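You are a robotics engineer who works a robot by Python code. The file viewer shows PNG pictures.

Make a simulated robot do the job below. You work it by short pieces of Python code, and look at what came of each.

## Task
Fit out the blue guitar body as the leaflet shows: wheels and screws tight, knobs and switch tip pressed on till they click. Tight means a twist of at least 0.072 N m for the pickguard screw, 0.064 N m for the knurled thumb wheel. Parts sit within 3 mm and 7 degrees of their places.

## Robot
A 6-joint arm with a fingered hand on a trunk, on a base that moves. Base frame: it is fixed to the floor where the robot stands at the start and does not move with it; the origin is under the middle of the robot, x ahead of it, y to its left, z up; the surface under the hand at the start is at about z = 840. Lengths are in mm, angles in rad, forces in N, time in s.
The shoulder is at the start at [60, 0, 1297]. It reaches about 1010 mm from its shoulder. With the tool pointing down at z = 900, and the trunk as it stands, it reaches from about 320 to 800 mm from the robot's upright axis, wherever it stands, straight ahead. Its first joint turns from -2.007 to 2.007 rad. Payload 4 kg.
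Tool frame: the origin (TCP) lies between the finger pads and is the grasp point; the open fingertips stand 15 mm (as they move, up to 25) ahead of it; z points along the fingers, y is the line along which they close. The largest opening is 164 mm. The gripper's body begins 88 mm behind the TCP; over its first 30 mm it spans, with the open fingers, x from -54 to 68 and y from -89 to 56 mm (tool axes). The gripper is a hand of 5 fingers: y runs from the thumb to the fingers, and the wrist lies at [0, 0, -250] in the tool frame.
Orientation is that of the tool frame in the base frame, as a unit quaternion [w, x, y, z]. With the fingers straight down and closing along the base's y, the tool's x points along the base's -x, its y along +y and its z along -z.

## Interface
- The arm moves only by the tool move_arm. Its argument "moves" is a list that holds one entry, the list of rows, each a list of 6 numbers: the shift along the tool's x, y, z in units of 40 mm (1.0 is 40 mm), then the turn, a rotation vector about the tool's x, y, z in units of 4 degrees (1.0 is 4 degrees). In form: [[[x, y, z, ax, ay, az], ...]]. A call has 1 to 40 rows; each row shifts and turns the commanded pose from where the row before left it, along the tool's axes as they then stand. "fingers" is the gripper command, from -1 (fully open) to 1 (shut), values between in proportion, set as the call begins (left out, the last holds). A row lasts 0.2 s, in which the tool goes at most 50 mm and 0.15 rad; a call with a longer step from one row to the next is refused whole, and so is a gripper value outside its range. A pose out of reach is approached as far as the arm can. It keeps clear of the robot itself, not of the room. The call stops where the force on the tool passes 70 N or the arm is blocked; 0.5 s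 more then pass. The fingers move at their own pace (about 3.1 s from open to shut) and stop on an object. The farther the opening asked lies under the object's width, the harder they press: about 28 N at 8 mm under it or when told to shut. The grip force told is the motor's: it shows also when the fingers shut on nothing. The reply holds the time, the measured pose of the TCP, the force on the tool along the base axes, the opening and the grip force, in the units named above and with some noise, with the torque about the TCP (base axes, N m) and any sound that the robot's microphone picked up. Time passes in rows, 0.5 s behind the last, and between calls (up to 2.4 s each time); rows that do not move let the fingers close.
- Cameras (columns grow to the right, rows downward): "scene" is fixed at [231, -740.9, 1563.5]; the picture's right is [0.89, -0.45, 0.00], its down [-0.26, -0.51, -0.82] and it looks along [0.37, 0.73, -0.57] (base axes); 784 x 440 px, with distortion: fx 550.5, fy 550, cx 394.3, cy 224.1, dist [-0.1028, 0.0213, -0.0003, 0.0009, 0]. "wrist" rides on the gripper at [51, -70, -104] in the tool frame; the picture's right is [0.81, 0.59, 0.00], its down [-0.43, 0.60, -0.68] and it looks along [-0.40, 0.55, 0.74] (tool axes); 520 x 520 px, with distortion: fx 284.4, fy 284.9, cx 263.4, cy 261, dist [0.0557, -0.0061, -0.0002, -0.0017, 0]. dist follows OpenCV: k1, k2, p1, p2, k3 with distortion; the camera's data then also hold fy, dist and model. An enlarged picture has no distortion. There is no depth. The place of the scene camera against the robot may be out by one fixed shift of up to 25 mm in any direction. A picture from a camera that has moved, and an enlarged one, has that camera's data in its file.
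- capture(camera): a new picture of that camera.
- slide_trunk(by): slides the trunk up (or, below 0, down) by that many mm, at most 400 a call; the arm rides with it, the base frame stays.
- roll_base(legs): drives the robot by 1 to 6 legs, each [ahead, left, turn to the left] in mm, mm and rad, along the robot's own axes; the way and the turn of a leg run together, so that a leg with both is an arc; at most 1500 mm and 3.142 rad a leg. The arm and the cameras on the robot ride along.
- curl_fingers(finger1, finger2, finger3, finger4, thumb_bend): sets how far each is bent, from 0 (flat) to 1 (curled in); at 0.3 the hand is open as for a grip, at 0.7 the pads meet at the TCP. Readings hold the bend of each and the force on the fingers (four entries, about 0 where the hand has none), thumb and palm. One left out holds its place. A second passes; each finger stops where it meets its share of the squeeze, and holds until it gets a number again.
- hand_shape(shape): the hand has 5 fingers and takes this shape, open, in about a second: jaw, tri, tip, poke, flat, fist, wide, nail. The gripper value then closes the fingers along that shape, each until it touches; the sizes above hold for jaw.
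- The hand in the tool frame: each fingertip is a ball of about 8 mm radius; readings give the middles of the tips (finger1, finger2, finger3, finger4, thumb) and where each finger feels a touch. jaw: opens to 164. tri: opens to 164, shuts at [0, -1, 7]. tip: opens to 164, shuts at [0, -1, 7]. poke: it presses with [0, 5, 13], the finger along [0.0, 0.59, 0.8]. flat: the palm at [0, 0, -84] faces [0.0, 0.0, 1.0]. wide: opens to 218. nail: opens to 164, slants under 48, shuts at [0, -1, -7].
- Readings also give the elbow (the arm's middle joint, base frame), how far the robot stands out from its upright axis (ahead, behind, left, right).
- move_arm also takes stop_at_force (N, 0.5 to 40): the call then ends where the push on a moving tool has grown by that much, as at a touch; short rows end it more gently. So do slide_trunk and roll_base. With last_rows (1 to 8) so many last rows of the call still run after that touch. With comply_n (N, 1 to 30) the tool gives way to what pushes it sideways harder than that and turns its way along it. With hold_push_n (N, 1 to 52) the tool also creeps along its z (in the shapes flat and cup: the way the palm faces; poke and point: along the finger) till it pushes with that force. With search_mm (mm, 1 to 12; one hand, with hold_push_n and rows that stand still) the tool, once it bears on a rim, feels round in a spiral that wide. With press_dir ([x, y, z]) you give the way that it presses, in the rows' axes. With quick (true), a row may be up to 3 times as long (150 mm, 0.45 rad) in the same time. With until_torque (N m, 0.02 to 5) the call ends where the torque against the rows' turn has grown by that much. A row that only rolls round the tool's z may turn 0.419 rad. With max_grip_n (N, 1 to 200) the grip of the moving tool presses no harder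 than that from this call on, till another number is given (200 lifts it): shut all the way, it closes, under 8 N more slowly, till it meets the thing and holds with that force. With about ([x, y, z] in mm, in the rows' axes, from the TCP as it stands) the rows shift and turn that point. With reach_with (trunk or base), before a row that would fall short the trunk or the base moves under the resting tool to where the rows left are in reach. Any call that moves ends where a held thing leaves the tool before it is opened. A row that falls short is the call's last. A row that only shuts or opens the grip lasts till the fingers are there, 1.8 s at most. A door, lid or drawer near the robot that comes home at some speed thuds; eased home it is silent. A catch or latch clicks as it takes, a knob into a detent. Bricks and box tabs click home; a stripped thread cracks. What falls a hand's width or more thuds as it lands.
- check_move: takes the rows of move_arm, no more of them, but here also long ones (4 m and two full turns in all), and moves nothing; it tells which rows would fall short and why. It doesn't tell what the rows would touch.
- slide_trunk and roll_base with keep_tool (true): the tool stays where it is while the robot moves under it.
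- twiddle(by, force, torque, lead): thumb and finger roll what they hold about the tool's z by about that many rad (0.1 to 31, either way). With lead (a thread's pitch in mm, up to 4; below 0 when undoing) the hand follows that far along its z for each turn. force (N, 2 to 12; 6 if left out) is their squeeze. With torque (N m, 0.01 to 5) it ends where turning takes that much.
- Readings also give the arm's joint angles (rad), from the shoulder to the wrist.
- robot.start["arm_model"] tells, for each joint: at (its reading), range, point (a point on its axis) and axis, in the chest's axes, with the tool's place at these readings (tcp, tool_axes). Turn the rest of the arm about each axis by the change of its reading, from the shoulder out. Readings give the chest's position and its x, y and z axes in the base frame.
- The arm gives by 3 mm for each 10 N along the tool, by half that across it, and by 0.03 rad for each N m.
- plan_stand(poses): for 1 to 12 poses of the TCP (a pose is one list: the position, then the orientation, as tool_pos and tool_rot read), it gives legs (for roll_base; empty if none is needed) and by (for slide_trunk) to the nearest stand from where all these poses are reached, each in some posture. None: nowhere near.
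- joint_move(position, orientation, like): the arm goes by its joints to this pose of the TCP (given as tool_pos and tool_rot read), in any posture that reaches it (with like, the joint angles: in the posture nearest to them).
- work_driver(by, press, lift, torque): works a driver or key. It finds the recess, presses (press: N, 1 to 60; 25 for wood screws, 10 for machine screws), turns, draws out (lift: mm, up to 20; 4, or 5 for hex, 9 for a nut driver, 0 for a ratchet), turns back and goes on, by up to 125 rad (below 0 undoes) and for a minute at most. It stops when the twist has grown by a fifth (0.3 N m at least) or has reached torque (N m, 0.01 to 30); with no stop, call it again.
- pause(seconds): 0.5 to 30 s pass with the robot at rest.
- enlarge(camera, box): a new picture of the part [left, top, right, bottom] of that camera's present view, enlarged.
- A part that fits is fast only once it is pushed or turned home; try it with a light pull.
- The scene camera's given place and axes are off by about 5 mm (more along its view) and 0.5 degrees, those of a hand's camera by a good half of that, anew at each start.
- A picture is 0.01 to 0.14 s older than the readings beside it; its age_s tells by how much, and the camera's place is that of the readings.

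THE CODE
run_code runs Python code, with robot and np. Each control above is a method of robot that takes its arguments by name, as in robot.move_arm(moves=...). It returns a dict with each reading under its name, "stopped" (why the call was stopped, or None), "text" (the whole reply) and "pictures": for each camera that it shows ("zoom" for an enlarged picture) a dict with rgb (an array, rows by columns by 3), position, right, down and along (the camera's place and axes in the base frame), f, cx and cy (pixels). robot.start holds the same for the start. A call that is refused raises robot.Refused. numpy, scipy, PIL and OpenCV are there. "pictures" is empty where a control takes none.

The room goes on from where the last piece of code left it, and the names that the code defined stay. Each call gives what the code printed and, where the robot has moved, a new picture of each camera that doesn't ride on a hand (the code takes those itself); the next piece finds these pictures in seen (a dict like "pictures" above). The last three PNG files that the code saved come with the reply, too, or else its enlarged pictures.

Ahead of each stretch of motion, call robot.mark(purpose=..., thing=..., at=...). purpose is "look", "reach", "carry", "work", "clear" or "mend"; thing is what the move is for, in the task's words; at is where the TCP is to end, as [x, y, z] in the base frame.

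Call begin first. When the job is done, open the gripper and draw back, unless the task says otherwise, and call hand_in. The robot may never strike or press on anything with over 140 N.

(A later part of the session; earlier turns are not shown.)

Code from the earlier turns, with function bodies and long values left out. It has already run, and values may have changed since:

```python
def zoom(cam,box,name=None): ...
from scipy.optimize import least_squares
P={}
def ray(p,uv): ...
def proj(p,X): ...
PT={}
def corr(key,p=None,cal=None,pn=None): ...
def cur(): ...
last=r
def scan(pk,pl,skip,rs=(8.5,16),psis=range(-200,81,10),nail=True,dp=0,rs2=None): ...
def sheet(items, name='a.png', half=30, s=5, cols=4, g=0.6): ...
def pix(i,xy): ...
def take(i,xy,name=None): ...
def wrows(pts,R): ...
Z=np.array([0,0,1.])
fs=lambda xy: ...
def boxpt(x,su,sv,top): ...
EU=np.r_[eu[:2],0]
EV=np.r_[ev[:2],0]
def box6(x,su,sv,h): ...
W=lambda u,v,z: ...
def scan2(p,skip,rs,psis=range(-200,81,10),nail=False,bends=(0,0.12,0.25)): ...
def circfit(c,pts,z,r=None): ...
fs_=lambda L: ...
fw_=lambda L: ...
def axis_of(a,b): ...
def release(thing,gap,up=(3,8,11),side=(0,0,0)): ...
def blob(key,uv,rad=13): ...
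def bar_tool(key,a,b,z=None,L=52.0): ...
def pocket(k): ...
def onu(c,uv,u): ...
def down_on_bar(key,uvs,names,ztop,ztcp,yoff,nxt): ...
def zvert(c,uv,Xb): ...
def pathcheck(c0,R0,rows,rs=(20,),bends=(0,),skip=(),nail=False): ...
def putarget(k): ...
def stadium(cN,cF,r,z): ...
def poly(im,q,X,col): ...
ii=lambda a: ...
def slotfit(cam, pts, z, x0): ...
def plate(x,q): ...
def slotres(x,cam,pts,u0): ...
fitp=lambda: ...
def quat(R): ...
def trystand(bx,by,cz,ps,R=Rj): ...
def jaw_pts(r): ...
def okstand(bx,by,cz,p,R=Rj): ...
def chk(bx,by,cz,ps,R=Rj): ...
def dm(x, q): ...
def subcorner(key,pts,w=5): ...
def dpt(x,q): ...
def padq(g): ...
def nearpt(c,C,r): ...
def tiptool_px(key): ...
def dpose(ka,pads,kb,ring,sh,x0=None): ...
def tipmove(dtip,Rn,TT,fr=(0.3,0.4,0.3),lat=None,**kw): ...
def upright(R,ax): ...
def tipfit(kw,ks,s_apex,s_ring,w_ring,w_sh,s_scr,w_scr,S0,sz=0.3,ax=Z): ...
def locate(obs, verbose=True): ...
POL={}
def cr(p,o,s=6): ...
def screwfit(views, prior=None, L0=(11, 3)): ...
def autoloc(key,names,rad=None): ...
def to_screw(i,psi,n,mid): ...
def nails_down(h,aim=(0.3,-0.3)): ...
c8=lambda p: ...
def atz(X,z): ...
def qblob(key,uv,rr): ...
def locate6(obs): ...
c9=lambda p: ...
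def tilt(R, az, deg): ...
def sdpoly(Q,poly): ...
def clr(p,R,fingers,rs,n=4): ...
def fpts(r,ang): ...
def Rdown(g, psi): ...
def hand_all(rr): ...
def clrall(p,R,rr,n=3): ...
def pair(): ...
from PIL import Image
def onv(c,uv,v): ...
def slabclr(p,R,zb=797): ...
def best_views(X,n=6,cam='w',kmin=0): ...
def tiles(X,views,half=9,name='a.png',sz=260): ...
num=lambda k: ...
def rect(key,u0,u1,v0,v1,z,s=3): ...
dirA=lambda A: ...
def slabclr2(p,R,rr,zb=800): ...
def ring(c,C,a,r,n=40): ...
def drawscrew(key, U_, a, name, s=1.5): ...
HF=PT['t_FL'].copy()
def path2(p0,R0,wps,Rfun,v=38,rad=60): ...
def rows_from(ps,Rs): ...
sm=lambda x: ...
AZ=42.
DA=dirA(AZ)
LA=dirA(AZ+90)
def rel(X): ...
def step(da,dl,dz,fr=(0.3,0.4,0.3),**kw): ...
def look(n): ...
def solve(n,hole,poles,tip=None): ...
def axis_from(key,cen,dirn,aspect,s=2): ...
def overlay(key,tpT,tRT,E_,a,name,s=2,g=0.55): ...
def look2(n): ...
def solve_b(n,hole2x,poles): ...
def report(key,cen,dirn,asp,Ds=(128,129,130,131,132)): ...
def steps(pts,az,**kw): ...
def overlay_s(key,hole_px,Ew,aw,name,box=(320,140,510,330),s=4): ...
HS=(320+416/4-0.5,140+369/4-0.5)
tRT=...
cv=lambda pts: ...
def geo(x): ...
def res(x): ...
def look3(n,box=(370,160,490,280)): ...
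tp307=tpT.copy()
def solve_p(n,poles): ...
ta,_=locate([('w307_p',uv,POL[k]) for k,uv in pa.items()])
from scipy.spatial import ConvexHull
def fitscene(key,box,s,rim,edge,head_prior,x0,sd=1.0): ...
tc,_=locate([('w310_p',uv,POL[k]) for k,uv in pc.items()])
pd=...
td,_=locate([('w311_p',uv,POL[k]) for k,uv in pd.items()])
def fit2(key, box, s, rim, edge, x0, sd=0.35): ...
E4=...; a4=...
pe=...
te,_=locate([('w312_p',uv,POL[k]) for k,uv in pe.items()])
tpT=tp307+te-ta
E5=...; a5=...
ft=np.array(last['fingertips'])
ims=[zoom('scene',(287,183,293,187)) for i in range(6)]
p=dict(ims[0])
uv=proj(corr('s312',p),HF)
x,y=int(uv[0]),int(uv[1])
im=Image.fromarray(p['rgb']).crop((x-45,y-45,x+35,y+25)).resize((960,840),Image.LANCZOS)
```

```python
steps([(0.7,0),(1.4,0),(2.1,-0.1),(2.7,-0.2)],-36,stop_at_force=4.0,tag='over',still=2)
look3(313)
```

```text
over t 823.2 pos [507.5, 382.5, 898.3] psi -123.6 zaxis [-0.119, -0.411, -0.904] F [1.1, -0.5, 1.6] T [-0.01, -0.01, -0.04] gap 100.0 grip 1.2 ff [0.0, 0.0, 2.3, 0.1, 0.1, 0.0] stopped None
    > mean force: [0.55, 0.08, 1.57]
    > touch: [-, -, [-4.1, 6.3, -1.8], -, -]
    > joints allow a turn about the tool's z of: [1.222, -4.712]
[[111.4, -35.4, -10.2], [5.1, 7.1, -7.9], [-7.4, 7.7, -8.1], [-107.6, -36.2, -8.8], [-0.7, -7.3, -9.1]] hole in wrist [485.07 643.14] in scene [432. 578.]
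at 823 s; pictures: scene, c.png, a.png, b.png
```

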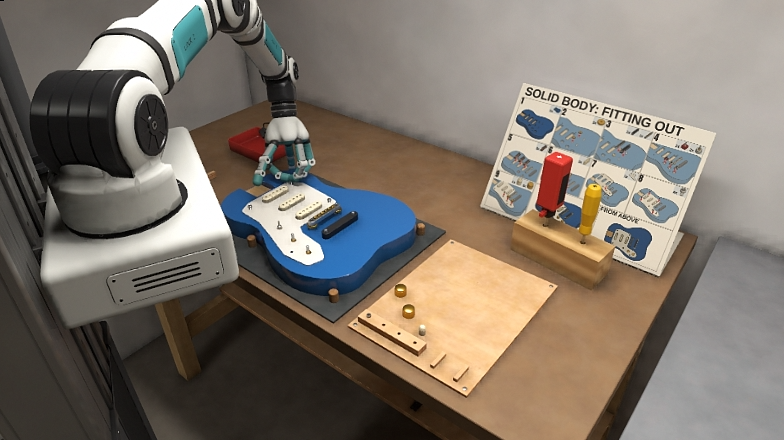

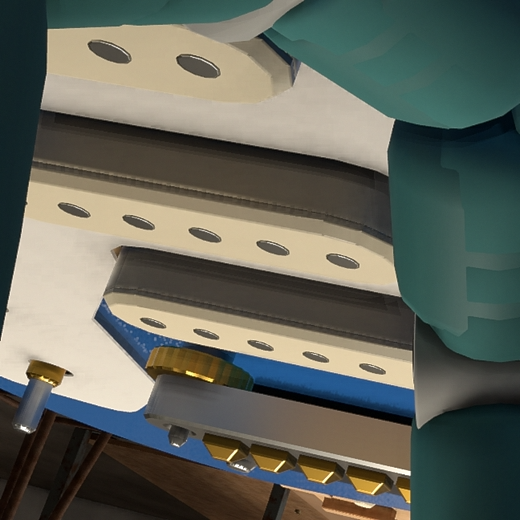

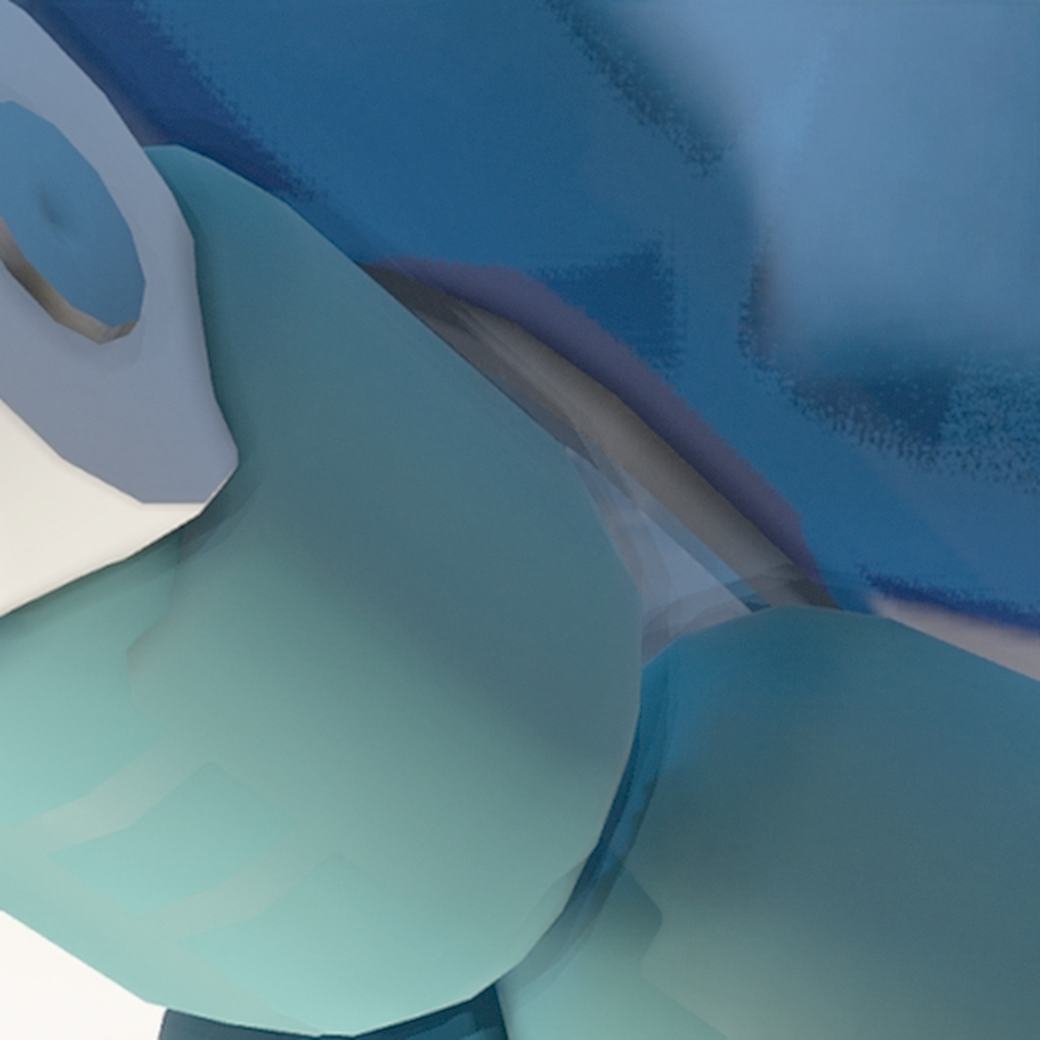

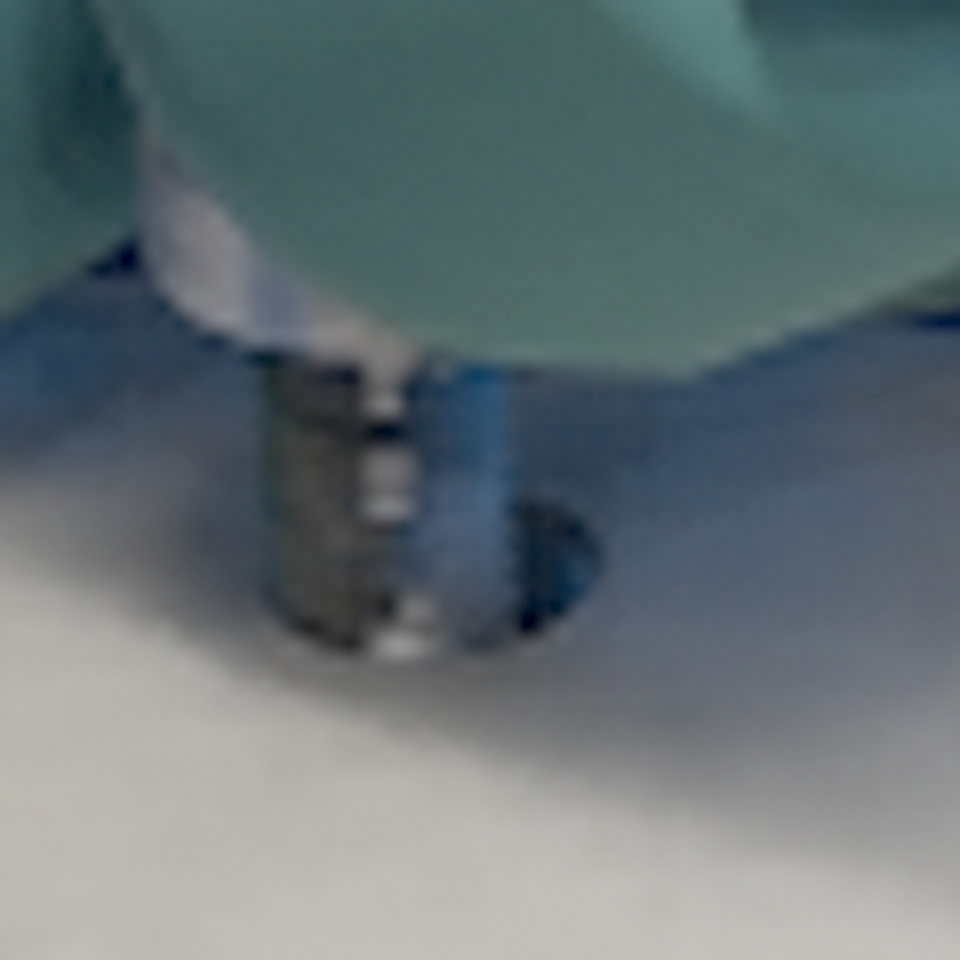

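```python
steps([(0.6,0),(1.2,0),(1.7,0)],-48,stop_at_force=4.0,tag='lever',still=2)
look3(314)
```

```text
lever t 824.5 pos [502.5, 383.6, 898.2] psi -123.6 zaxis [-0.119, -0.411, -0.904] F [1.0, 0.4, 1.3] T [0.04, 0.01, 0.03] gap 100.0 grip 1.9 ff [0.1, 1.7, 2.3, 0.0, 0.1, 0.0] stopped None
    > mean force: [1.26, 0.72, 2.09]
    > touch: [-, [-2.0, 6.0, -1.0], [-5.8, 6.1, -2.6], -, -]
    > joints allow a turn about the tool's z of: [1.222, -4.712]
[[111.4, -35.4, -10.2], [5.8, 8.4, -6.1], [-7.4, 7.7, -8.1], [-107.6, -36.2, -8.8], [-0.7, -7.3, -9.1]] hole in wrist [527.22 663.67] in scene [432. 578.]
at 824 s; pictures: scene, c.png, a.png, b.png
```

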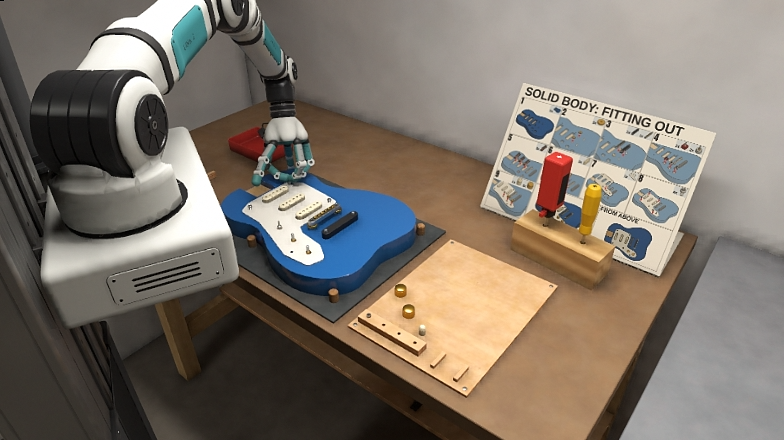

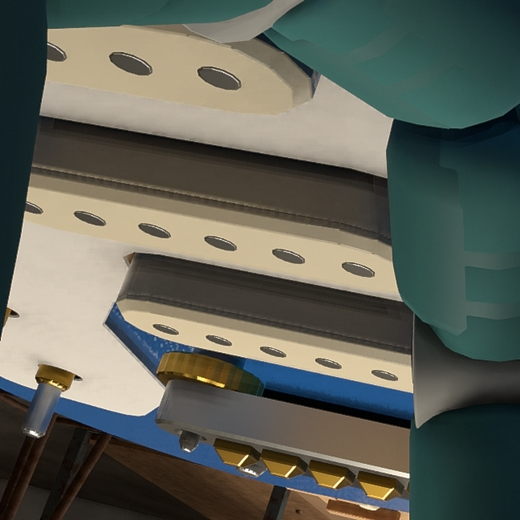

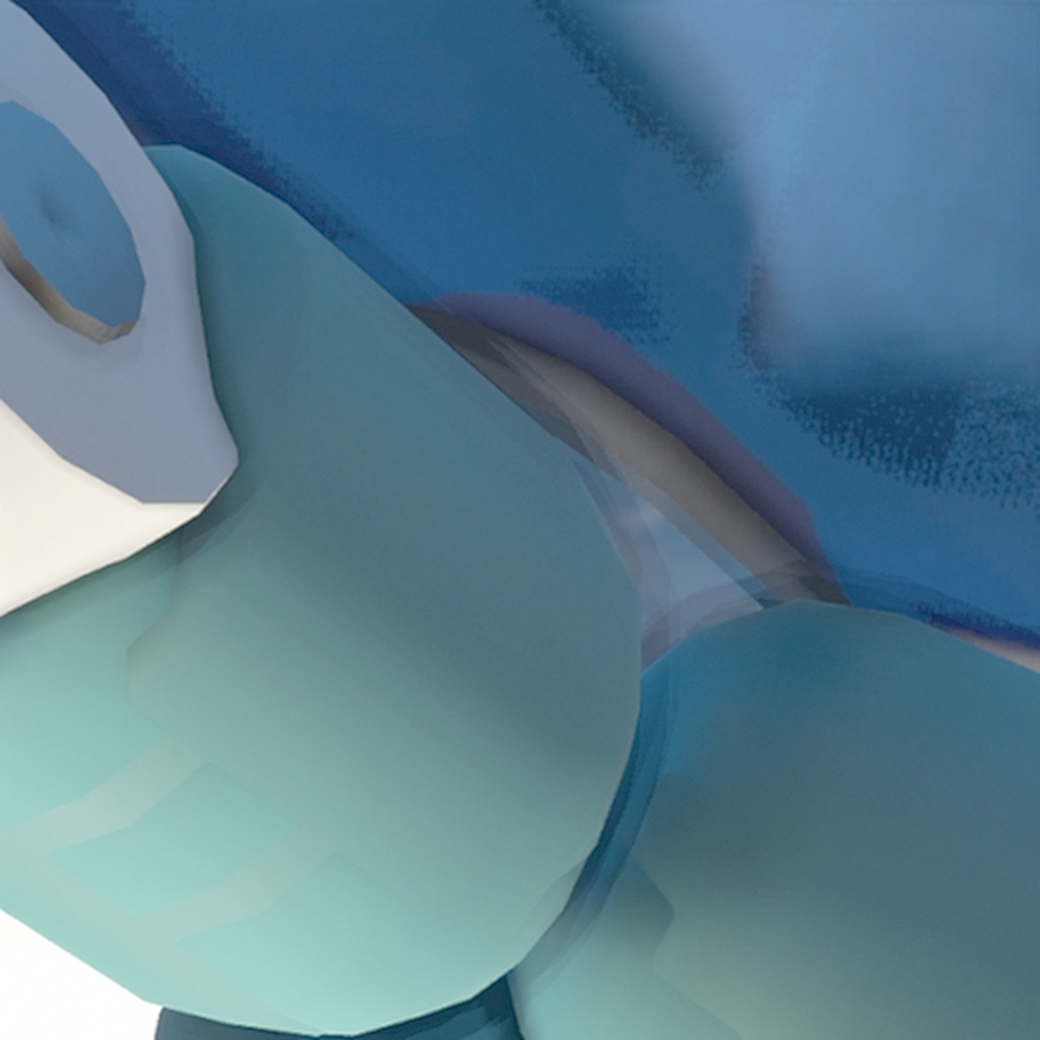

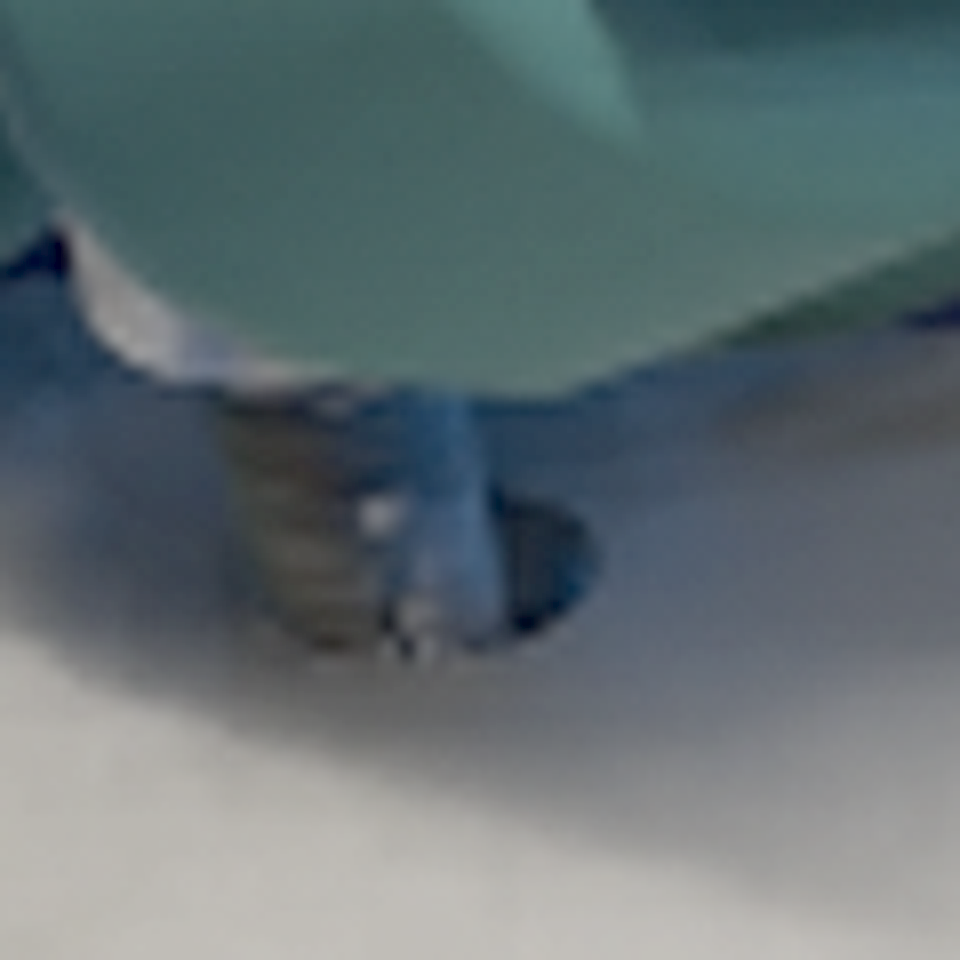

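```python
pf=dict(B1=(74,210),B2=(138,222),B3=(205,235),B4=(273,248),B5=(343,261),A0=(153,322),A1=(207,334),A2=(261,345),A3=(316,357),A4=(372,369))
pg=dict(B1=(90,219),B2=(154,231),B3=(220,243),B4=(289,256),B5=(358,269),A0=(166,329),A1=(219,340),A2=(273,352),A3=(328,363),A4=(384,375))
tf,_=locate([('w313_p',uv,POL[k]) for k,uv in pf.items()]);tg_,_=locate([('w314_p',uv,POL[k]) for k,uv in pg.items()])
print('312->313',rel(HF+tf-te),'313->314',rel(HF+tg_-tf))
tpT=tp307+tg_-ta
print('touch f2',rel(tpT+tRT@np.array([-2,6,-1.])),'f3',rel(tpT+tRT@np.array([-5.8,6.1,-2.6])),'313 touch',rel(tp307+tf-ta+tRT@np.array([-4.1,6.3,-1.8])))
E6,a6=fit2('s313',(370,160),8,[(140,225),(160,290),(210,330),(260,350),(330,362)],[(268,380),(272,570),(515,400),(513,610)],[0,-0.9,2,0.02,0.05])
E7,a7=fit2('s314',(370,160),8,[(70,270),(85,320),(125,360),(175,383),(260,393)],[(218,420),(255,560),(472,410),(508,610)],[0,-0.9,2,0.05,0.2])
print([k for k in PT if 'FL' in k or 'h_' in k or 'hole' in k.lower()],{k:rel(PT[k]) for k in PT if np.linalg.norm((np.array(PT[k])-HF)[:2])<4})
```

```text
true TCP [133.05 619.41 897.1 ] shift [-0.14  0.15 -0.25] res 0.16
true TCP [134.5  617.57 896.66] shift [-0.85  0.6  -0.55] res 0.3
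312->313 [ 0.58 -2.43  0.16] 313->314 [-0.15 -2.34 -0.44]
touch f2 [2.84 0.26 8.29] f3 [ 0.23 -0.88 11.28] 313 touch [ 1.44  2.2  10.34]
cost 3.0 end [-0.03 -1.04 -2.59] head [ 0.12 -0.24  9.38] table az -59 elev 86
cost 2.9 end [-0.02 -1.04 -2.56] head [ 0.07 -0.24  9.42] table az -54 elev 86
cost 2.8 end [-0.01 -1.04 -2.52] head [ 0.02 -0.23  9.45] table az -50 elev 86
cost 2.0 end [ 0.16 -0.95 -2.18] head [-0.74 -1.98  9.75] table az 91 elev 83
cost 1.3 end [ 0.23 -1.01 -1.69] head [-1.36 -1.93 10.17] table az 72 elev 81
cost 1.2 end [ 0.2  -1.08 -0.96] head [-2.26 -1.87 10.76] table az 60 elev 78
['h_FR', 'k3FL', 'h_NR', 'h_FL', 'k1FL', 'k2FL', 'swFL', 'h_NL', 'gFL', 't_FL', 'dhole'] {'h_FL': array([ 0.35,  0.99, -2.82]), 't_FL': array([ 0. ,  0. , -0.4])}
at 824 s; pictures: none, as the robot has not moved
```

```python
steps([(0.2,0,0.7),(0.5,0,1.4),(0.7,0,2.1),(0.9,0,2.8),(1.0,0,3.3)],AZ,stop_at_force=4.0,tag='upright',still=2)
look3(315)
```

```text
upright t 825.6 pos [505.3, 384.1, 898.7] psi -123.6 zaxis [-0.119, -0.411, -0.904] F [1.0, 0.3, 1.6] T [-0.01, -0.02, 0.0] gap 100.0 grip 1.8 ff [0.0, 0.0, 3.5, 0.1, 0.1, 0.0] stopped stopped in row 4: the held thing left the tool; the commanded pose is now the measured one
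    > touch: [-, -, [-4.5, 5.5, -2.3], -, -]
    > joints allow a turn about the tool's z of: [1.222, -4.712]
    > stopped in row 4: the held thing left the tool; the commanded pose is now the measured one
[[111.4, -35.4, -10.2], [4.6, 7.8, -8.3], [-7.4, 7.7, -8.1], [-107.6, -36.2, -8.8], [-0.7, -7.3, -9.1]] hole in wrist [510.74 684.37] in scene [432. 578.]
at 826 s; pictures: scene, c.png, a.png, b.png
```

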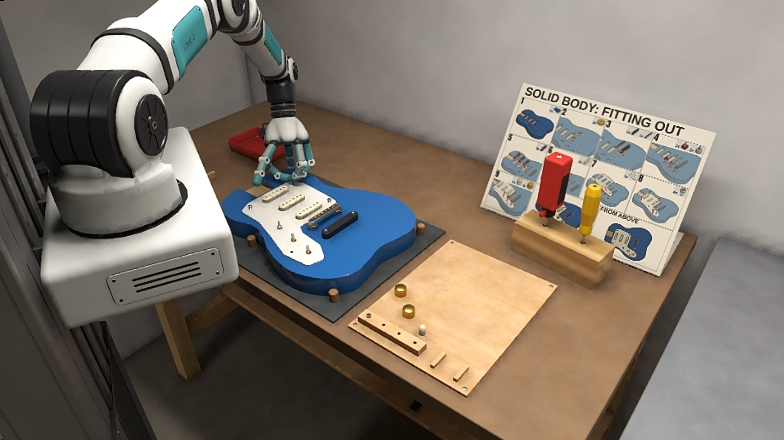

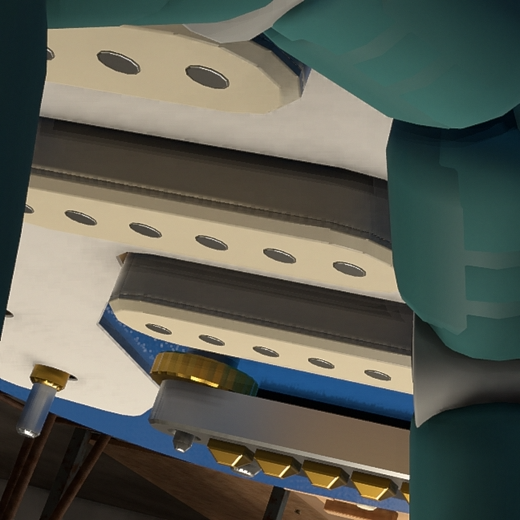

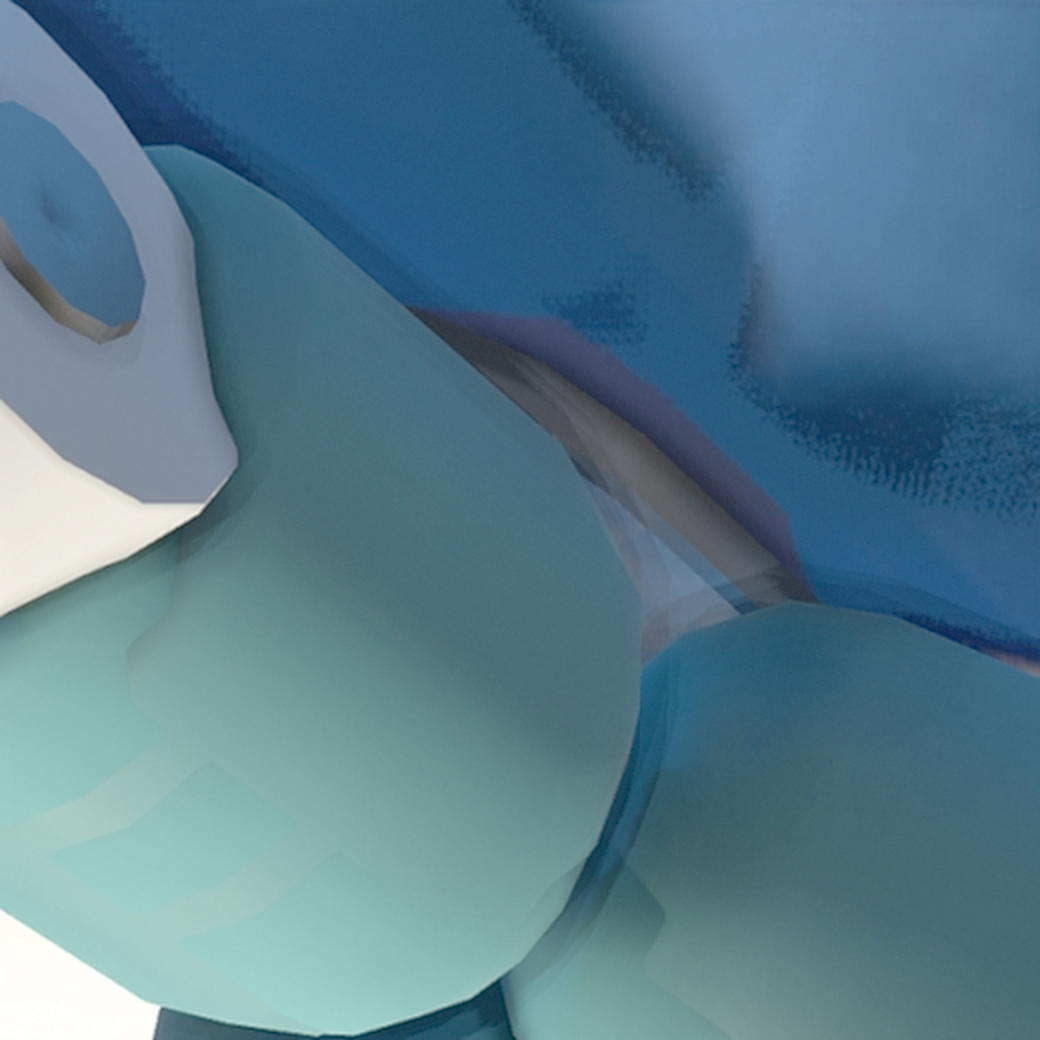

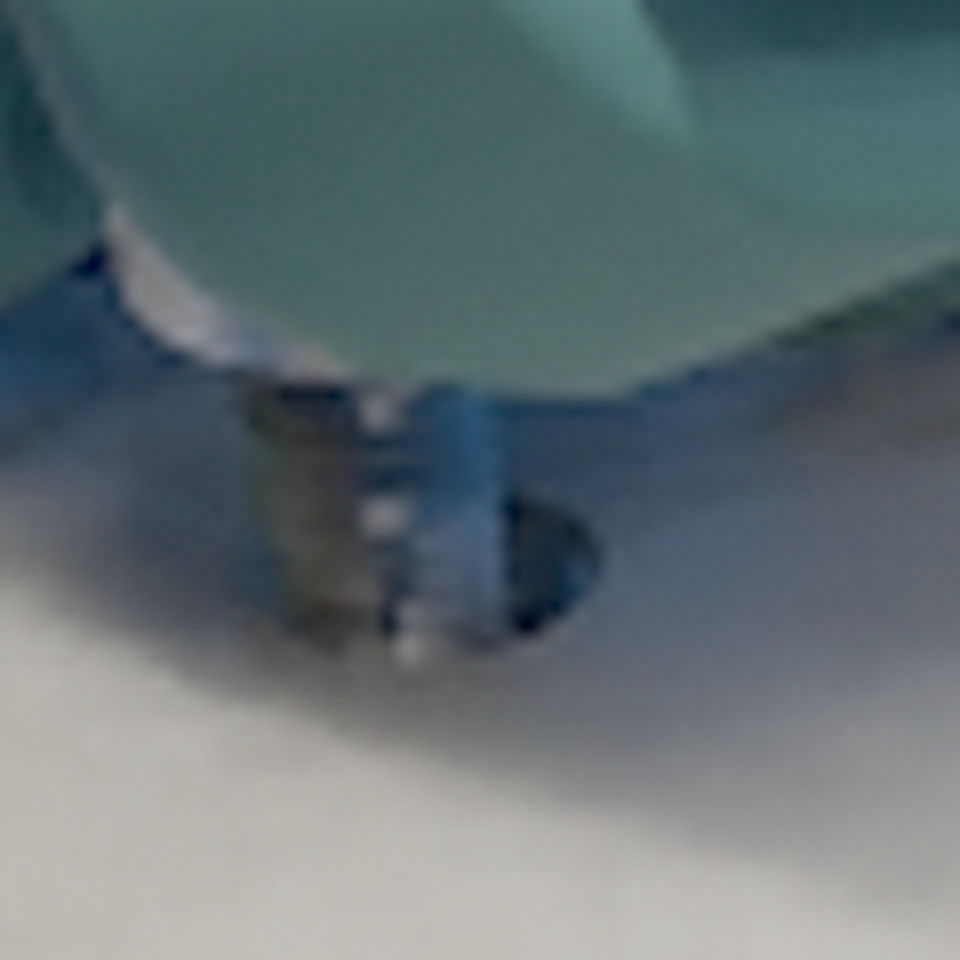

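```python
robot.mark(purpose='mend',thing='pickguard screw',at=[float(a) for a in cur()[0]+6*Z])
steps([(0.1,0.2,0.6),(0.2,0.7,1.1),(0.2,1.5,1.3),(0.2,2.6,1.3),(0.2,4.0,1.3),(0.2,5.5,1.3)],AZ,tag='unload',still=2)
look3(316)
```

```text
unload t 827.3 pos [506.0, 383.0, 903.2] psi -123.6 zaxis [-0.119, -0.411, -0.904] F [0.2, 0.8, 0.2] T [0.0, 0.02, 0.02] gap 100.0 grip 0.1 ff [0.1, 0.0, 0.1, 0.1, 0.1, 0.0] stopped None
    > mean force: [0.11, -0.24, 0.26]
    > joints allow a turn about the tool's z of: [1.222, -4.712]
[[111.4, -35.4, -10.2], [4.6, 7.8, -8.3], [-6.8, 6.4, -7.3], [-107.6, -36.2, -8.8], [-0.7, -7.3, -9.1]] hole in wrist [520.71 556.63] in scene [432. 578.]
at 827 s; pictures: scene, c.png, a.png, b.png
```

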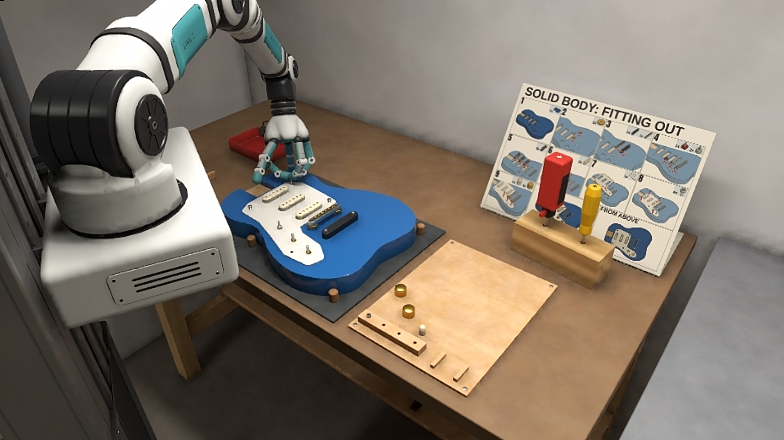

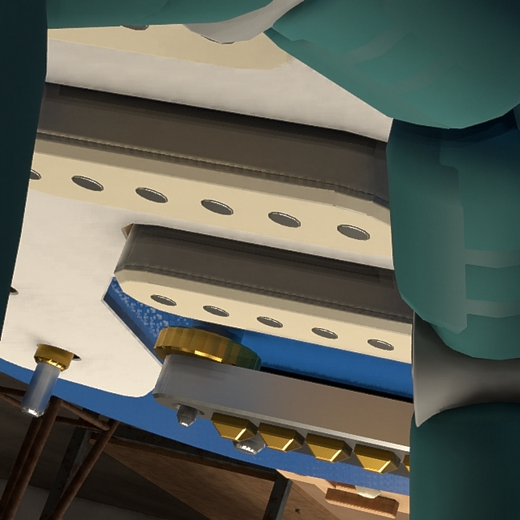

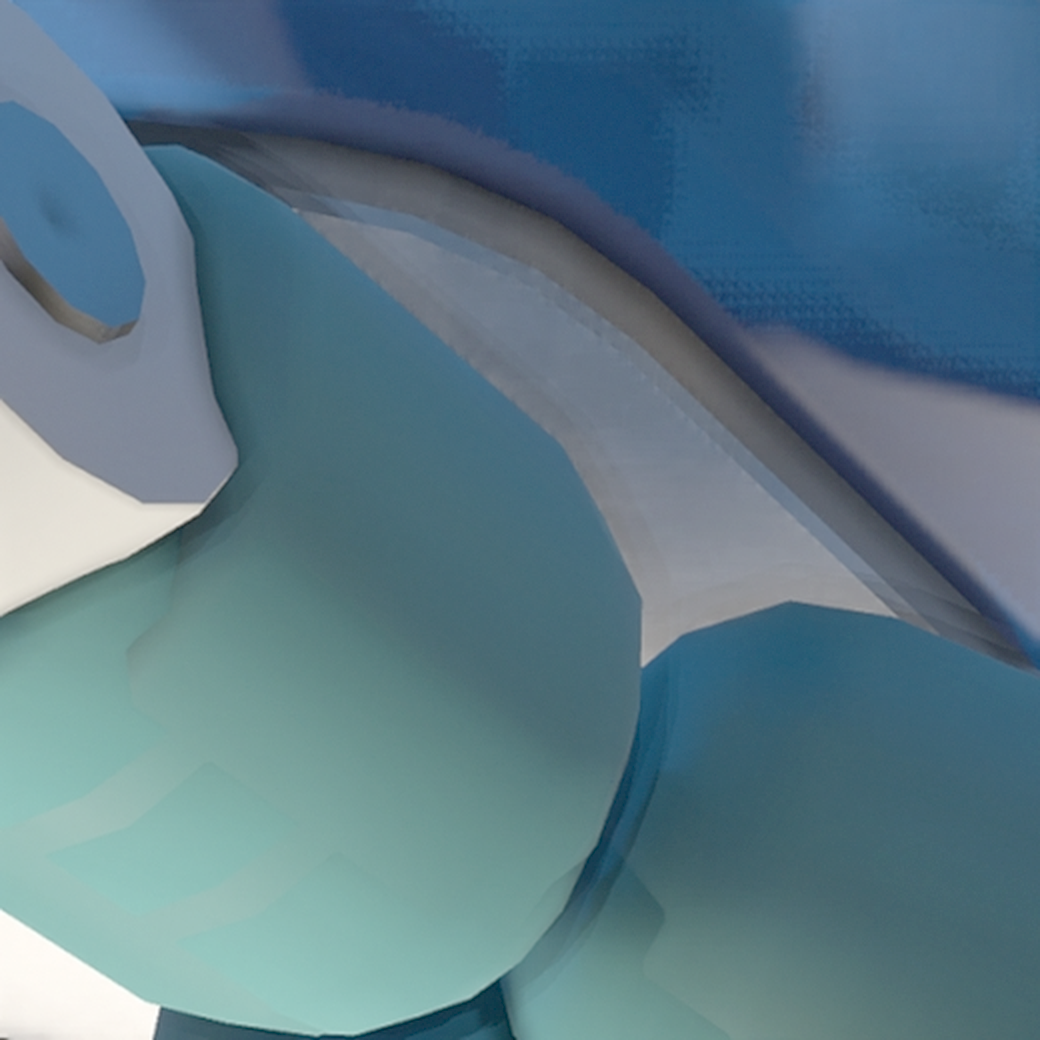

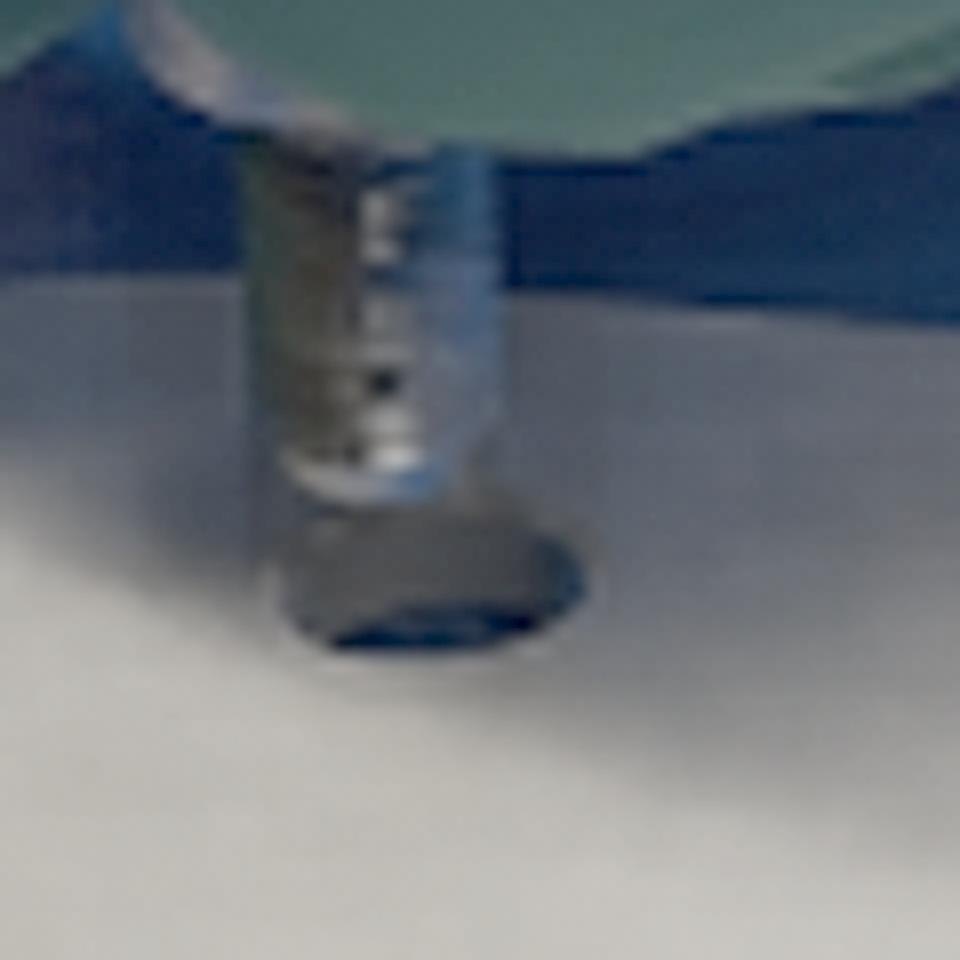

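```python
ph=dict(B1=(81,218),B2=(145,230),B3=(212,243),B4=(280,256),B5=(349,269),A0=(158,328),A1=(212,340),A2=(266,351),A3=(321,363),A4=(377,375))
pi_=dict(B1=(88,183),B2=(152,195),B3=(217,207),B4=(284,220),B5=(353,232),A0=(163,300),A1=(216,311),A2=(270,322),A3=(324,333),A4=(380,345))
th_,_=locate([('w315_p',uv,POL[k]) for k,uv in ph.items()]);ti,_=locate([('w316_p',uv,POL[k]) for k,uv in pi_.items()])
print('314->315',rel(HF+th_-tg_),'315->316',rel(HF+ti-th_),'313->316',rel(HF+ti-tf))
print('tip now',rel(E6+ti-tf))
cs=corr('s316');offS=np.array(HS)+[0.7,-1.2]-proj(cs,HF)
for al in(-1.5,0,1.5):
    # tip end centre seen at (380,462)
    uv=np.array([380,462])/8+[370,160]-0.5-offS;d=ray(cs,uv);o=np.array(cs['position']);X=o+d*((al-(o-HF)@DA)/(d@DA));print(al,rel(X))
```

```text
true TCP [133.64 618.56 896.46] shift [0.02 0.73 0.46] res 0.25
true TCP [133.88 619.63 901.72] shift [0.08 0.37 0.35] res 0.22
314->315 [ 0.02  1.31 -0.2 ] 315->316 [0.89 0.63 5.26] 313->316 [ 0.77 -0.4   4.62]
tip now [ 0.76 -1.44  2.1 ]
-1.5 [-1.5  -0.77  3.38]
0 [ 0.   -0.85  2.52]
1.5 [ 1.5  -0.93  1.67]
at 827 s; pictures: none, as the robot has not moved
```

```python
robot.mark(purpose='carry',thing='pickguard screw',at=[float(a) for a in cur()[0]+1.6*LA-9*Z])
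steps([(-0.2,0,0.6),(-0.5,-0.4,1.2),(-0.7,-1.2,1.6)],AZ,tag='align',still=2)
look3(317)
```

```text
align t 828.4 pos [507.8, 381.8, 902.7] psi -123.6 zaxis [-0.119, -0.411, -0.904] F [1.1, 0.1, 0.2] T [-0.02, -0.01, 0.0] gap 100.0 grip 0.0 ff [0.0, 0.0, 0.0, 0.0, 0.0, 0.0] stopped None
    > mean force: [0.58, 0.05, 0.07]
    > joints allow a turn about the tool's z of: [1.222, -4.712]
[[111.4, -35.4, -10.2], [4.6, 7.8, -8.3], [-6.8, 6.4, -7.3], [-107.6, -36.2, -8.8], [-0.7, -7.3, -9.1]] hole in wrist [490.29 528.94] in scene [432. 578.]
at 828 s; pictures: scene, c.png, a.png, b.png
```

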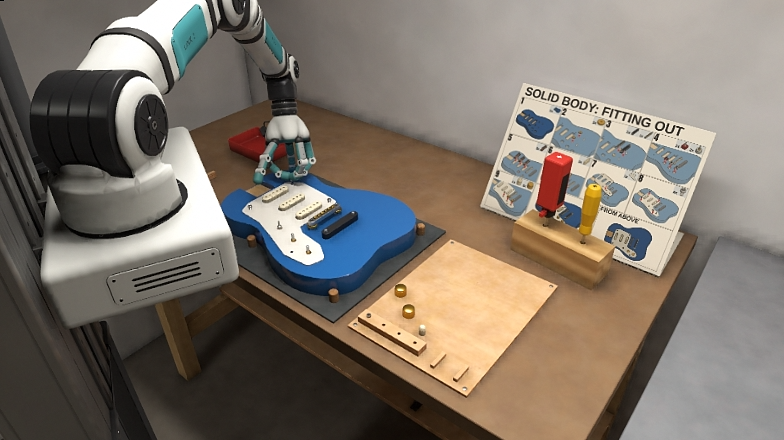

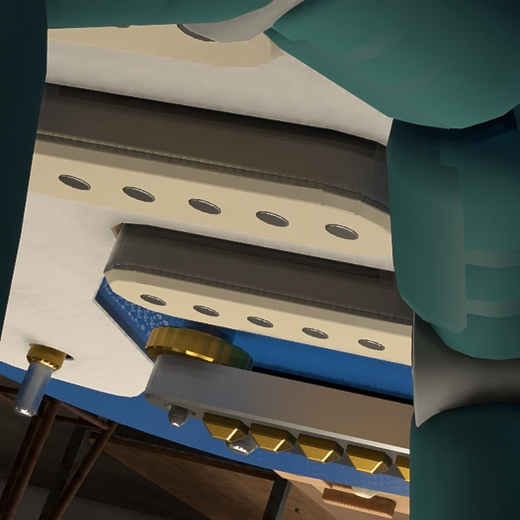

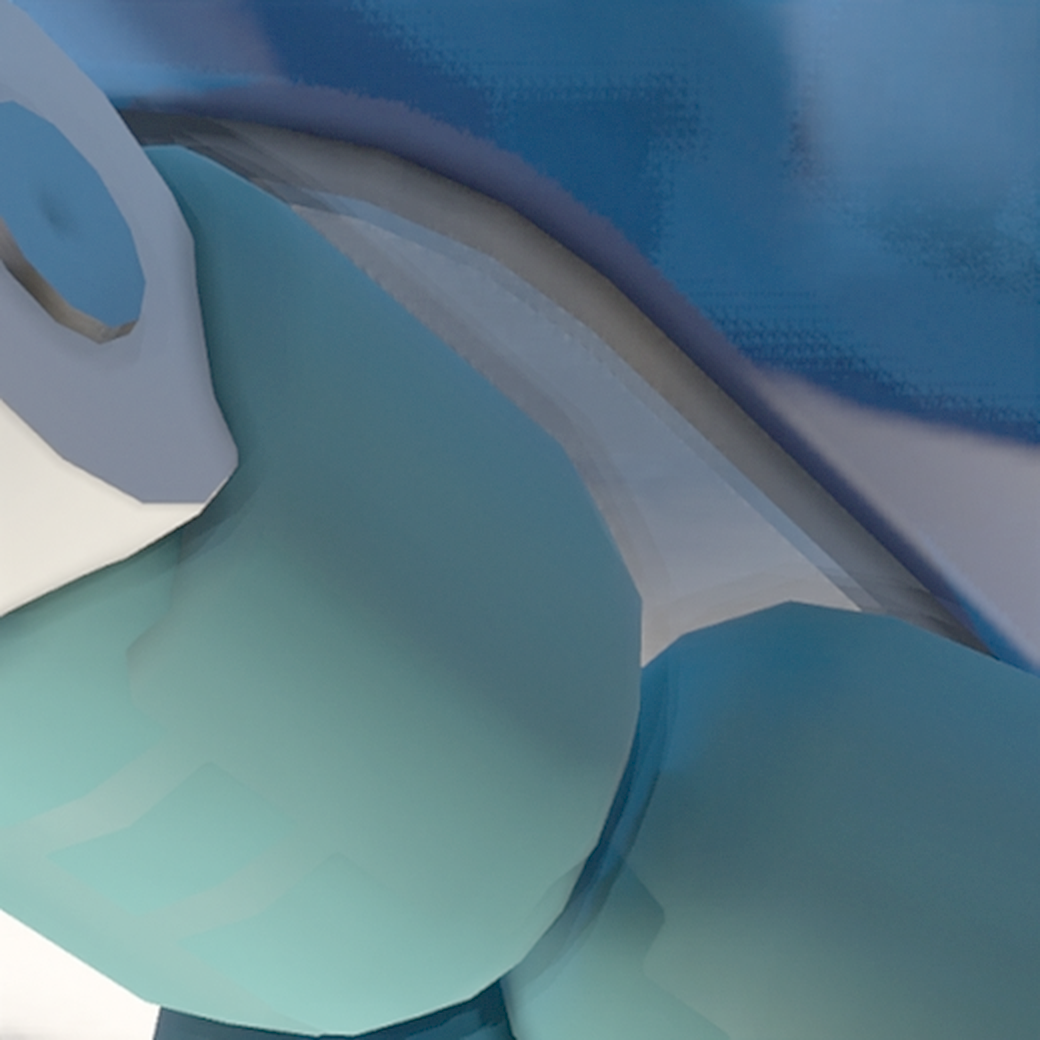

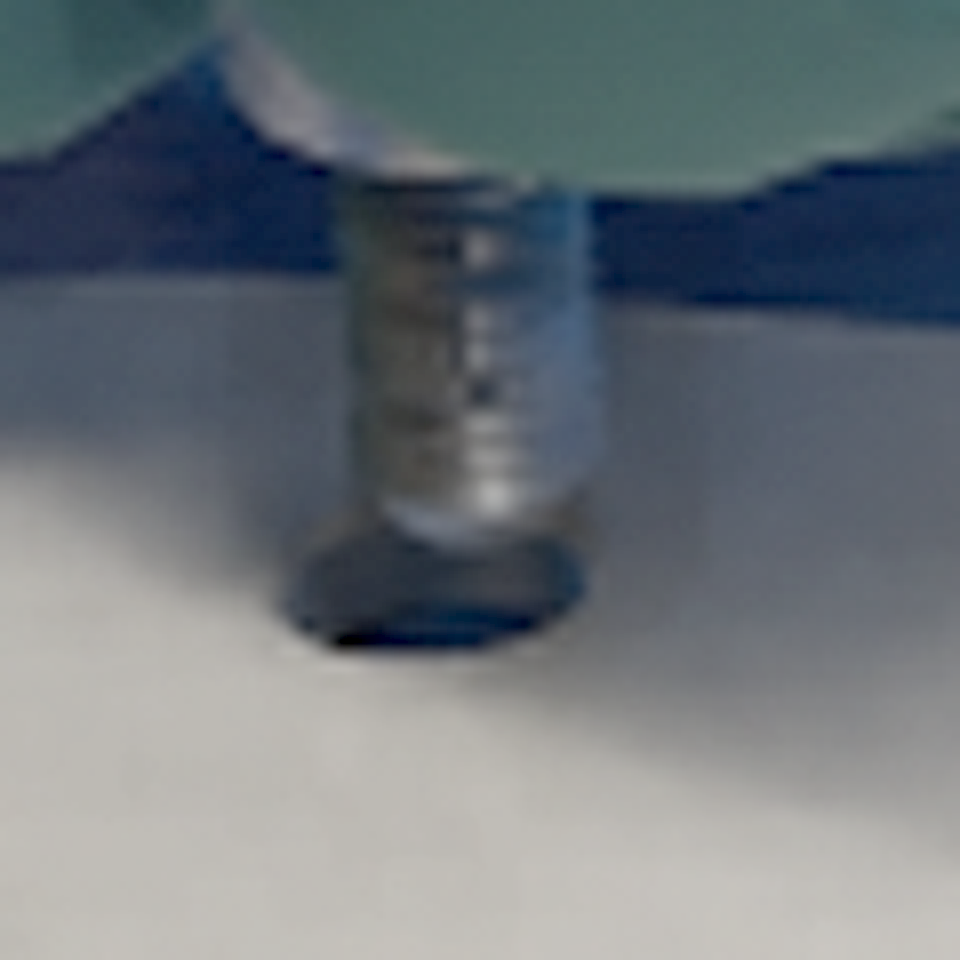

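```python
steps([(0,-0.8,-0.15),(0,-1.7,-0.3),(0,-2.7,-0.3),(0,-3.7,-0.3),(0,-4.7,-0.3),(0,-5.7,-0.3),(0,-6.6,-0.3),(0,-7.3,-0.3)],AZ,tag='in',stop_at_force=3,still=2)
look3(318)
```

```text
in t 830.1 pos [508.2, 380.9, 898.8] psi -123.6 zaxis [-0.119, -0.411, -0.904] F [-0.1, 0.0, 0.9] T [-0.03, 0.01, 0.02] gap 100.0 grip 0.0 ff [0.0, 0.1, 0.1, 0.0, 0.0, 0.1] stopped stopped in row 6: the force on the tool changed by as much as was asked; the commanded pose now lies on the row's line, as far along as the tool got
    > joints allow a turn about the tool's z of: [1.222, -4.712]
    > stopped in row 6: the force on the tool changed by as much as was asked; the commanded pose now lies on the row's line, as far along as the tool got
[[111.4, -35.4, -10.2], [3.7, 7.5, -8.1], [-6.8, 6.4, -7.3], [-107.6, -36.2, -8.8], [-0.7, -7.3, -9.1]] hole in wrist [464.97 603.98] in scene [432. 578.]
at 830 s; pictures: scene, c.png, a.png, b.png
```

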